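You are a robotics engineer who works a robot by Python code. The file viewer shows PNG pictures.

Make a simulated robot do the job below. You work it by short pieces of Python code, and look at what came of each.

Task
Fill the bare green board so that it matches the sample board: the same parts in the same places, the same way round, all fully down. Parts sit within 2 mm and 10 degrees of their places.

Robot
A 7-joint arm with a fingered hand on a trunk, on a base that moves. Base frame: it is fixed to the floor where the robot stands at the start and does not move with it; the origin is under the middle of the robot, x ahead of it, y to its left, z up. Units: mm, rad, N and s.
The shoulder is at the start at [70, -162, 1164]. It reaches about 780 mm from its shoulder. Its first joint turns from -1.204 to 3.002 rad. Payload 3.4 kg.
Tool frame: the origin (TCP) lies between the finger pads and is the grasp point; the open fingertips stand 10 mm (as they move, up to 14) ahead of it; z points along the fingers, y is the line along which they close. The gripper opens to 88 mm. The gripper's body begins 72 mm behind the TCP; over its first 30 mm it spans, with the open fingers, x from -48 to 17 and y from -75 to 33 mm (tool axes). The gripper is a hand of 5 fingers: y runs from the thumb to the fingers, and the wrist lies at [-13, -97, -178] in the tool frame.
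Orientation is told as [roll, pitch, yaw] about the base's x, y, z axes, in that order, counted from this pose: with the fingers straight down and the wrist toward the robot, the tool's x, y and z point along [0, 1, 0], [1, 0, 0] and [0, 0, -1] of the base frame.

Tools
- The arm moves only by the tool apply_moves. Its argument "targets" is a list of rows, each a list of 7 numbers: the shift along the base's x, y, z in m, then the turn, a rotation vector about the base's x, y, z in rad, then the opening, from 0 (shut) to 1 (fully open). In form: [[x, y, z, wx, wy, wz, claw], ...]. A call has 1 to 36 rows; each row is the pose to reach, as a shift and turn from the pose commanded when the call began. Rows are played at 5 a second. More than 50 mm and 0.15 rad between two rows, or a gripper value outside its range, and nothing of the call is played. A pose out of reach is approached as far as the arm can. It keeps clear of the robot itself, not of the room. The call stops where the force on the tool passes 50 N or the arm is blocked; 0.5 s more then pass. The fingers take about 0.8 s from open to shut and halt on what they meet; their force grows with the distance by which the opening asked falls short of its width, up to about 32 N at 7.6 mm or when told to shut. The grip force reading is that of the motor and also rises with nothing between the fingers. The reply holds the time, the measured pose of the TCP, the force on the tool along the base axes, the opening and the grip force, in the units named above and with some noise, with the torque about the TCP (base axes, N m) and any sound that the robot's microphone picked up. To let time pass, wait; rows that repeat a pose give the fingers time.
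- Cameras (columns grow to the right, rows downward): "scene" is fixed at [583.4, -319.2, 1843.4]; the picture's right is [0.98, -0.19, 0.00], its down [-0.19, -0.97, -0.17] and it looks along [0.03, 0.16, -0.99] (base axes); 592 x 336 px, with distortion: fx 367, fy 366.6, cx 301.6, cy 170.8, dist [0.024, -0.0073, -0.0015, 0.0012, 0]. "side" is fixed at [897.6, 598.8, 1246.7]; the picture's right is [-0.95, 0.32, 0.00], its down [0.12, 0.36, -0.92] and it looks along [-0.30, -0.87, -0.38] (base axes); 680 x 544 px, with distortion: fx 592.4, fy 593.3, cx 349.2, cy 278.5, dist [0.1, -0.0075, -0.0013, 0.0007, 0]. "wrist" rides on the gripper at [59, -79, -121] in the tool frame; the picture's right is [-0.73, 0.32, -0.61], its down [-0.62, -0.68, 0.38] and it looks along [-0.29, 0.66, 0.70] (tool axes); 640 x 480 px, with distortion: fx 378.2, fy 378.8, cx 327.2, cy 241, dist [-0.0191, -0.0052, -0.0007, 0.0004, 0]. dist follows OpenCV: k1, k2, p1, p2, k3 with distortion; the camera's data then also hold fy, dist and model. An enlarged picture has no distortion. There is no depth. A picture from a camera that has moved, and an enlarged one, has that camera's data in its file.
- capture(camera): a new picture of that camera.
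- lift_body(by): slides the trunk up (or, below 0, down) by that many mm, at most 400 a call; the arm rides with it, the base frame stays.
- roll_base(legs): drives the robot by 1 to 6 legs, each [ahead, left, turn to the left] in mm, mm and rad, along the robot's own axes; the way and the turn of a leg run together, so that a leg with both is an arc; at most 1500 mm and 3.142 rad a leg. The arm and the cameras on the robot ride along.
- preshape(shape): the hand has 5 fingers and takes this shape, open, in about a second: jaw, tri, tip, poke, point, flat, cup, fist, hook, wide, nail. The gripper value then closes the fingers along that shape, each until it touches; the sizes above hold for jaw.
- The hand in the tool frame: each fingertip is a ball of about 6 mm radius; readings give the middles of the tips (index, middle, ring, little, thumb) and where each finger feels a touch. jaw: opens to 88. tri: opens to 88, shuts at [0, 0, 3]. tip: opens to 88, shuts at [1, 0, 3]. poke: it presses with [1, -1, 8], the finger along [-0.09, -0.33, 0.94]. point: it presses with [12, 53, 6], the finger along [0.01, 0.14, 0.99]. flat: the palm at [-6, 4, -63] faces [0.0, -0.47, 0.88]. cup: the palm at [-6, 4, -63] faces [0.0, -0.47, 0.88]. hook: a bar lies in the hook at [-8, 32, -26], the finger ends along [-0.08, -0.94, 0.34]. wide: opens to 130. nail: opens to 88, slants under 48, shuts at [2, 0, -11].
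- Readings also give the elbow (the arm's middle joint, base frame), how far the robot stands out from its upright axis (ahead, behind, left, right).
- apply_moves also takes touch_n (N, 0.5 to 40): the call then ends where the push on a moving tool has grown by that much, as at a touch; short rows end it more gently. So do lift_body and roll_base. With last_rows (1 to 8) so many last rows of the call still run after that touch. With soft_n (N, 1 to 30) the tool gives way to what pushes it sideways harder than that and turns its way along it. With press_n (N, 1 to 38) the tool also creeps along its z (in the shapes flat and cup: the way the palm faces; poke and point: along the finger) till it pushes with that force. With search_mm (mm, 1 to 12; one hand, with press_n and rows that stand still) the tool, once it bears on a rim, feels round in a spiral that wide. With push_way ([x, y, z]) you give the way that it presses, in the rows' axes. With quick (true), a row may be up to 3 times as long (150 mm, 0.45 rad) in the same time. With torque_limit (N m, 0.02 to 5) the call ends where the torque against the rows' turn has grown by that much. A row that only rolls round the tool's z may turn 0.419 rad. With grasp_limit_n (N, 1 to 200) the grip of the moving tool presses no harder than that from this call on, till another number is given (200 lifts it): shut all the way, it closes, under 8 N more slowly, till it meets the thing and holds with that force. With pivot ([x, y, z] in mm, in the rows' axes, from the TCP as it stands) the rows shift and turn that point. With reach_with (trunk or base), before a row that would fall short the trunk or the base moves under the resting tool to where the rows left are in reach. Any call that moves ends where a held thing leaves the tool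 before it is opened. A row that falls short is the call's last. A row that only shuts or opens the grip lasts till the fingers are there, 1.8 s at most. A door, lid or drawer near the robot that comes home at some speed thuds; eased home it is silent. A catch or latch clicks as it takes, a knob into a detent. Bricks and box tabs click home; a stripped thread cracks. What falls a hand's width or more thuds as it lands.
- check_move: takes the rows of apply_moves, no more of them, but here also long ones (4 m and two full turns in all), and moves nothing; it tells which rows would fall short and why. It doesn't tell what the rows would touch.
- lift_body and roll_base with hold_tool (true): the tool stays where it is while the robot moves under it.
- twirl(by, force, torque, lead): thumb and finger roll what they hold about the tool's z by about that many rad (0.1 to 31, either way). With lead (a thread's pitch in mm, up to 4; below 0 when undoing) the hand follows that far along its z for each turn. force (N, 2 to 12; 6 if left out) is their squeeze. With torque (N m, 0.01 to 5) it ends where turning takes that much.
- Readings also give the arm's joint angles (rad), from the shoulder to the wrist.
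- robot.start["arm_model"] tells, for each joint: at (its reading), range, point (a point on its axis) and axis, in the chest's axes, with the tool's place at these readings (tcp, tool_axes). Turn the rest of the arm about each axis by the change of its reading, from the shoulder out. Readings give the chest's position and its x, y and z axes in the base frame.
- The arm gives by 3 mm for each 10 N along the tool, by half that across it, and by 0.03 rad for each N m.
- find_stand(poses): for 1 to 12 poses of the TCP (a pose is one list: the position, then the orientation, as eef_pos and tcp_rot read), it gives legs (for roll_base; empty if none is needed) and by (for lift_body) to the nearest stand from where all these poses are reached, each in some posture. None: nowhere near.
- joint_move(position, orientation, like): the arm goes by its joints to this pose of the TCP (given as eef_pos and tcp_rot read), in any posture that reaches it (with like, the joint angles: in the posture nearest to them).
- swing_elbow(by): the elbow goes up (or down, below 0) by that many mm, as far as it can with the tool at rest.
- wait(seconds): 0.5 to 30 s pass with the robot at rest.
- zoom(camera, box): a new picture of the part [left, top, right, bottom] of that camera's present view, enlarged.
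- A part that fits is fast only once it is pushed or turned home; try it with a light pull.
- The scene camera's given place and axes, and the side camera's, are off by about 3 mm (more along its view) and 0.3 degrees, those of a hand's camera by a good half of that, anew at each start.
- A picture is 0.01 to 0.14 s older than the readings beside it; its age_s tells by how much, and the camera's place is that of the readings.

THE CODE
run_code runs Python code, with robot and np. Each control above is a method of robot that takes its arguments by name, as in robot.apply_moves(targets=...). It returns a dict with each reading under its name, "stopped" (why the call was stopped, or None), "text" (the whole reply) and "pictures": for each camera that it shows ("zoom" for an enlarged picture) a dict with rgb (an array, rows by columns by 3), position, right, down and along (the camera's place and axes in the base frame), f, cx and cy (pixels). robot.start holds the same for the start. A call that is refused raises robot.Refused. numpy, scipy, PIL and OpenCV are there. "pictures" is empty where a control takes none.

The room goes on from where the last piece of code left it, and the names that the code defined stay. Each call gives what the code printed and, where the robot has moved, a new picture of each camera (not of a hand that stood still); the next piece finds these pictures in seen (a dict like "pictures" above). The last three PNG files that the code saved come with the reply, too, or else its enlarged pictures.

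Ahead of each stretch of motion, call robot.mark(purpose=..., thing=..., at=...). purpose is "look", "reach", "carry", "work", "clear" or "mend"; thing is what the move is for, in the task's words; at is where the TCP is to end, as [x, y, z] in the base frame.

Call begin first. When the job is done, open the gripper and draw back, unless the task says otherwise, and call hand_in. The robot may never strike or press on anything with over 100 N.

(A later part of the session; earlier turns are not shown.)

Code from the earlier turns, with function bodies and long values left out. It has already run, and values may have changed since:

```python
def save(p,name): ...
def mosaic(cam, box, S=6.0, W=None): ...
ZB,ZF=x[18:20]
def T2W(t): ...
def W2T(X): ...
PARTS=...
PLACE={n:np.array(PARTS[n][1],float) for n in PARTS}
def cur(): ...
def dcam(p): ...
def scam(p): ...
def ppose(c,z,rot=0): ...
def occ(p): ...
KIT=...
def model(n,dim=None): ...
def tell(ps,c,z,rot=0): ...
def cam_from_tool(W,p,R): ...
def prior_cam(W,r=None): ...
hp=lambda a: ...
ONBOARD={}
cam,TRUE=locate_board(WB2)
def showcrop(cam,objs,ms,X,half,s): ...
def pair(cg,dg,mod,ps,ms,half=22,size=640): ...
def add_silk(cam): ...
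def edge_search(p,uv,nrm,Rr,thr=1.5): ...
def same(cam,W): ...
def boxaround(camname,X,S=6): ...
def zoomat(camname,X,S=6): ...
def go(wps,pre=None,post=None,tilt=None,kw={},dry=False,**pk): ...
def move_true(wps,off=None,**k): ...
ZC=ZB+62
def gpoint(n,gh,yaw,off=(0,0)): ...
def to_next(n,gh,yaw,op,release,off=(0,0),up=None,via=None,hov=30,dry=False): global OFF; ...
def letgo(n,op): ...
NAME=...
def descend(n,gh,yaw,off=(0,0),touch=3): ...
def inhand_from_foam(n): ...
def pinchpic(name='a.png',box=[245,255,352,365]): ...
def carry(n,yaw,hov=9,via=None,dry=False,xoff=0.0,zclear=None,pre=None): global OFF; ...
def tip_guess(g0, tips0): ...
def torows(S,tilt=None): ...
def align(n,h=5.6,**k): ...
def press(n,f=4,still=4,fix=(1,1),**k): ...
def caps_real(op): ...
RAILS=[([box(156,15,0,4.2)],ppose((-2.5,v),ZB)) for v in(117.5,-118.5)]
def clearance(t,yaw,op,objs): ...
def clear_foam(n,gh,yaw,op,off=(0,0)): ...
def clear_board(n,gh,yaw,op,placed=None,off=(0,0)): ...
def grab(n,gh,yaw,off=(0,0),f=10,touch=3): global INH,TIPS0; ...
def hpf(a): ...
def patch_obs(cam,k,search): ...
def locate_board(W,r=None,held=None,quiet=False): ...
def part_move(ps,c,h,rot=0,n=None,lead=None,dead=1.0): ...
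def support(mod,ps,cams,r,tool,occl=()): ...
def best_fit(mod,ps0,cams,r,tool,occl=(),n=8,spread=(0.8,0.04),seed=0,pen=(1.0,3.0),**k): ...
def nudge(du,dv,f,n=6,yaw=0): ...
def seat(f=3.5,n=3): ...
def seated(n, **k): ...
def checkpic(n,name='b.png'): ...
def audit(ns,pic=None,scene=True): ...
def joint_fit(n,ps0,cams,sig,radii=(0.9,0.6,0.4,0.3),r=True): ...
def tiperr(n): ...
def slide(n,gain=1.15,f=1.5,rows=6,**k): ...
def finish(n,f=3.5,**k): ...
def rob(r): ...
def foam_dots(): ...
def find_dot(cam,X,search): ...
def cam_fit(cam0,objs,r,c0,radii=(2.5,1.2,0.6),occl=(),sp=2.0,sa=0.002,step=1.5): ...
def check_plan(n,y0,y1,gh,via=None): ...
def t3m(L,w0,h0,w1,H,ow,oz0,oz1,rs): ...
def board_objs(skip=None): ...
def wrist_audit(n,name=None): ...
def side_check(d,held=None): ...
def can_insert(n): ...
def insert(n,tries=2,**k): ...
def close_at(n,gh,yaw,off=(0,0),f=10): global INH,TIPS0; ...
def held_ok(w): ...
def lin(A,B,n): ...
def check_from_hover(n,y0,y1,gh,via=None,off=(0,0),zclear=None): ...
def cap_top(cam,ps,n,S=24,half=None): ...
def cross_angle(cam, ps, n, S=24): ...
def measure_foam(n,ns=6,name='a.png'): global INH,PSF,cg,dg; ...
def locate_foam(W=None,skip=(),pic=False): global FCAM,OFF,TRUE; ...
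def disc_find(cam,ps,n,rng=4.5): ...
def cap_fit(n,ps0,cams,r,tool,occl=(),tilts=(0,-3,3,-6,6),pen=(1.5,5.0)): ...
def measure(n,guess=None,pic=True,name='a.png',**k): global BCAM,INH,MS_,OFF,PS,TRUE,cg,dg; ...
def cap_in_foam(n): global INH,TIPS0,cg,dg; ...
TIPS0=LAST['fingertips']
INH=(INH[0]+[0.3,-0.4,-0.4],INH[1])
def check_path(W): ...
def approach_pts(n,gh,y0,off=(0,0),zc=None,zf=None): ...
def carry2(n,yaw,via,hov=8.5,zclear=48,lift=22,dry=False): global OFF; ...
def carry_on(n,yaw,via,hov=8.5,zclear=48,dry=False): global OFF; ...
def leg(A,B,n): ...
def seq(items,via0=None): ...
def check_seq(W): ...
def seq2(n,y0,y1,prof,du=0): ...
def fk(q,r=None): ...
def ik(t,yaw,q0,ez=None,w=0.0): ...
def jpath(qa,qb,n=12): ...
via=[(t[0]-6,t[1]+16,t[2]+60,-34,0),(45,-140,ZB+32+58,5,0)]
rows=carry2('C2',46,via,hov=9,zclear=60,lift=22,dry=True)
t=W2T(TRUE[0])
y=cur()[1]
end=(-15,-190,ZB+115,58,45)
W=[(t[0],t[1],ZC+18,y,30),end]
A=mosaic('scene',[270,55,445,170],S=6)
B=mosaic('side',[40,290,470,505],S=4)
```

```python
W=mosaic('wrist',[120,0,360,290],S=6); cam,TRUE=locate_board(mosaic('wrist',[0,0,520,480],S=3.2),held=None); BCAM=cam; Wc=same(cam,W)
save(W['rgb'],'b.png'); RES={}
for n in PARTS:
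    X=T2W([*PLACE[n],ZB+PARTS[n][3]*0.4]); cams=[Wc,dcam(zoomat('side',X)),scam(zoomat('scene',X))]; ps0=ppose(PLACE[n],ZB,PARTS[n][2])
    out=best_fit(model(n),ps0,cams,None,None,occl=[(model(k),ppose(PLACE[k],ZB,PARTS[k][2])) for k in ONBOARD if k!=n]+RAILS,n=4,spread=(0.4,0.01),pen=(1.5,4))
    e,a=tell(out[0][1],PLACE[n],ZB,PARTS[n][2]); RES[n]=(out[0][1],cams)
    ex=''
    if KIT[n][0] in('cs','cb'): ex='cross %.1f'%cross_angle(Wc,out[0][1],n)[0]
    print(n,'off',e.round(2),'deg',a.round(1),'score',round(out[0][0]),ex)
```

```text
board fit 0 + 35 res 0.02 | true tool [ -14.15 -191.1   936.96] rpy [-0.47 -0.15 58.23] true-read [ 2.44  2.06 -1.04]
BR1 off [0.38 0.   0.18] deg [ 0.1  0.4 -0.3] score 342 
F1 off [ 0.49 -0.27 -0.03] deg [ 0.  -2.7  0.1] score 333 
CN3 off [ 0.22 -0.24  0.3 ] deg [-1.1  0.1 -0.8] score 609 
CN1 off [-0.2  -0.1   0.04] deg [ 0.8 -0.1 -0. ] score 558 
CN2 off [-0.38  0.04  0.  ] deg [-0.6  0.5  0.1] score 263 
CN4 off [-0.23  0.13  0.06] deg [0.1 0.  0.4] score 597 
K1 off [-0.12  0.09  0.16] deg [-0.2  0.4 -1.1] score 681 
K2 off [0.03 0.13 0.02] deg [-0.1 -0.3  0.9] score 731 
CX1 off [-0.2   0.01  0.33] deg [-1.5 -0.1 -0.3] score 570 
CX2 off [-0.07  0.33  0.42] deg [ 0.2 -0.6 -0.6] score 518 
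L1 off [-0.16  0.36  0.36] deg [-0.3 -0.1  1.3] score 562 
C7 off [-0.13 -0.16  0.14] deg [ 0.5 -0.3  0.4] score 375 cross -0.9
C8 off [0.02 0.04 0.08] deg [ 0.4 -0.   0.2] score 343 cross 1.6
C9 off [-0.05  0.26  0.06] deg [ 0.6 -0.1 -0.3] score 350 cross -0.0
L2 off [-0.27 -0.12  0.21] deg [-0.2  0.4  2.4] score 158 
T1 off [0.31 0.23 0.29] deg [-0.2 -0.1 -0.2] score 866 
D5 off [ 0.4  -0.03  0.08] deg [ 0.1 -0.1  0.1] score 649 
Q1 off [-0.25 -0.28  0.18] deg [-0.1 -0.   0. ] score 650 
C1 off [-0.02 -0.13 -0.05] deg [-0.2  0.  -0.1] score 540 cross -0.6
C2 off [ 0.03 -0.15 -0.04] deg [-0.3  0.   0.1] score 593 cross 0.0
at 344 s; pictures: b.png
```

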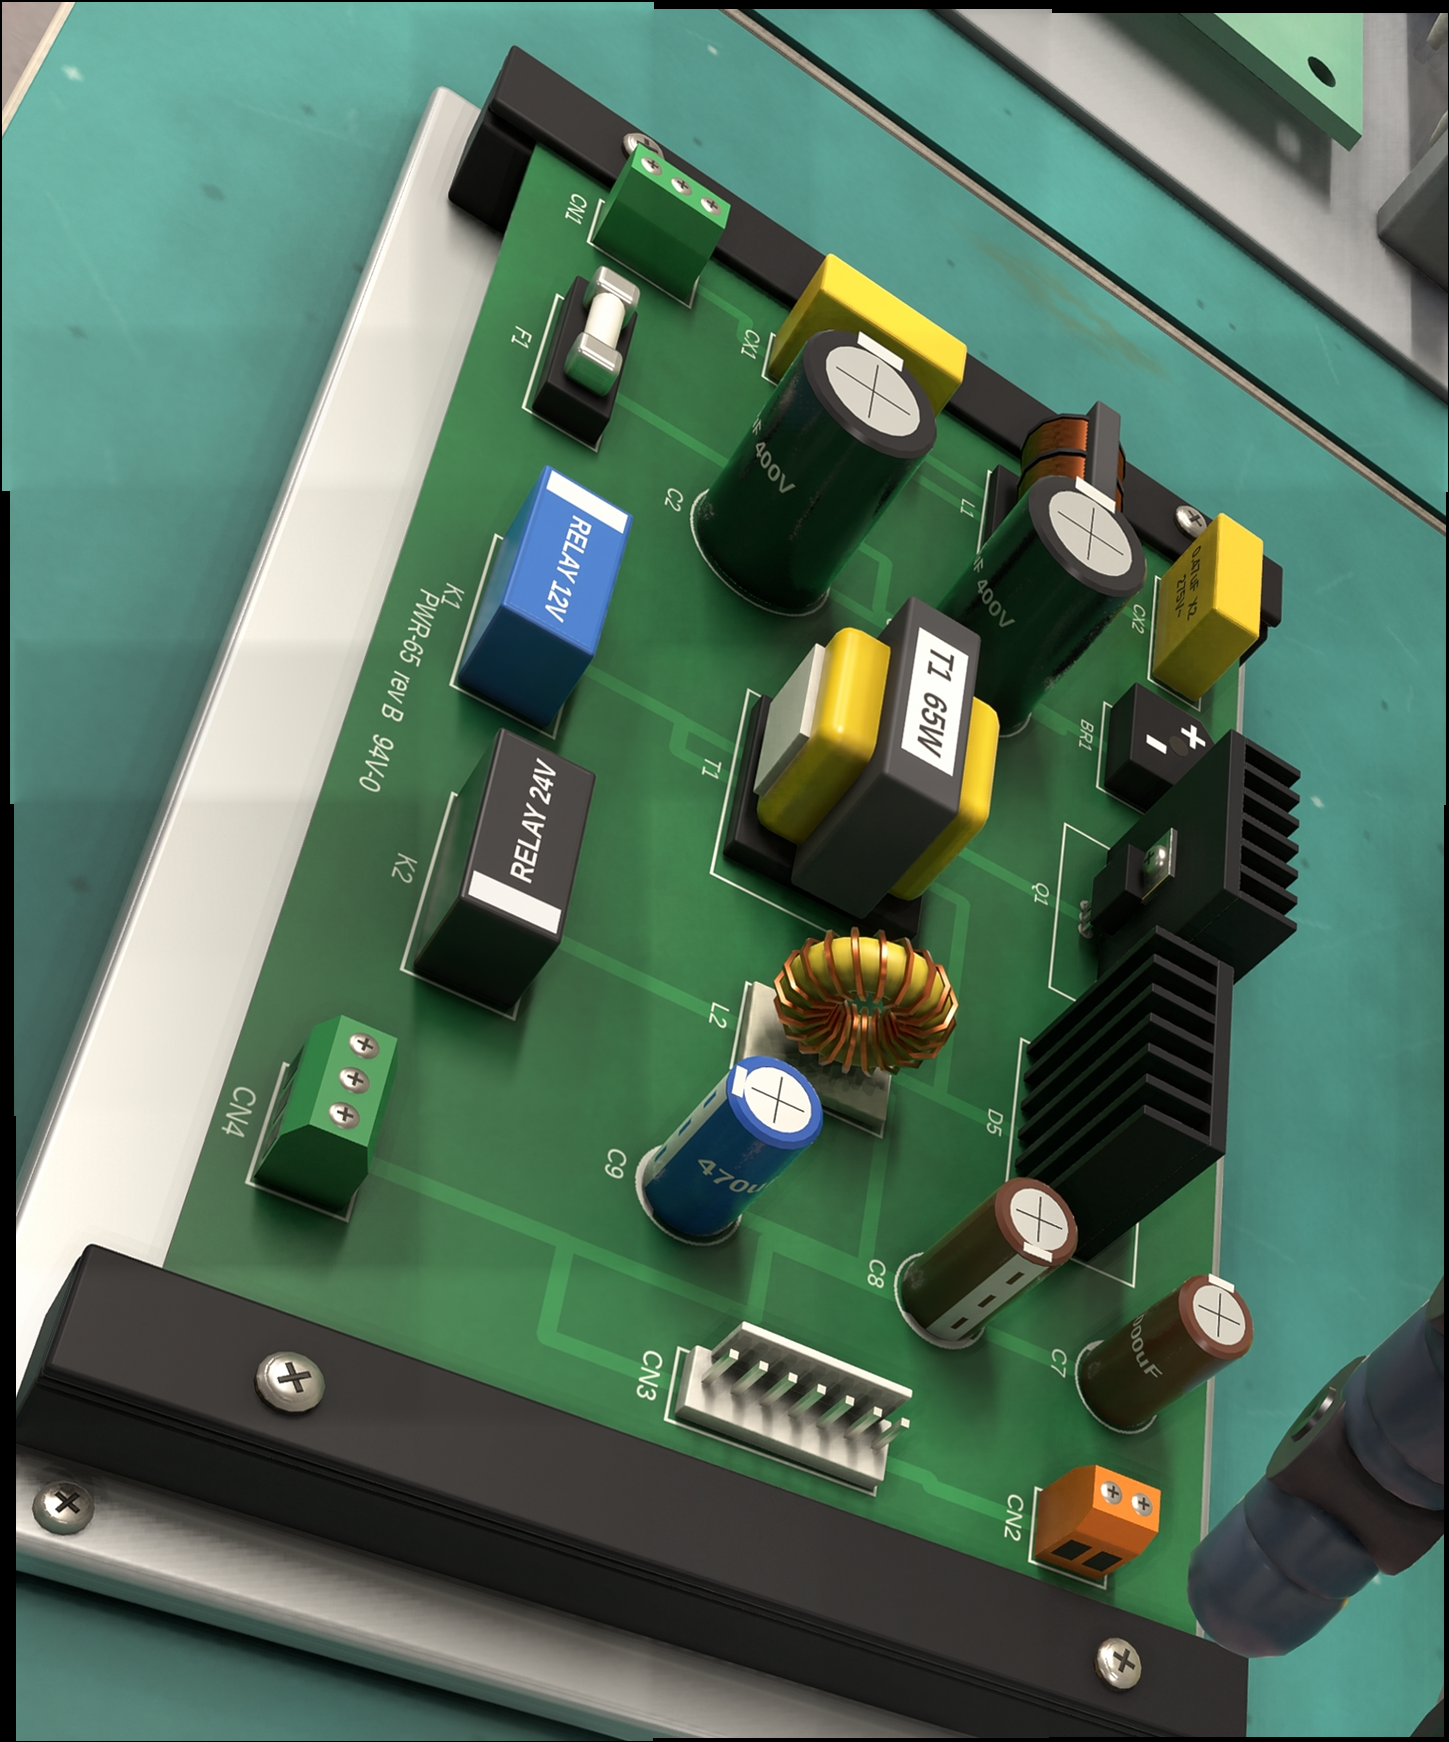

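Request:
hand_in()

```text
Handed in.
```

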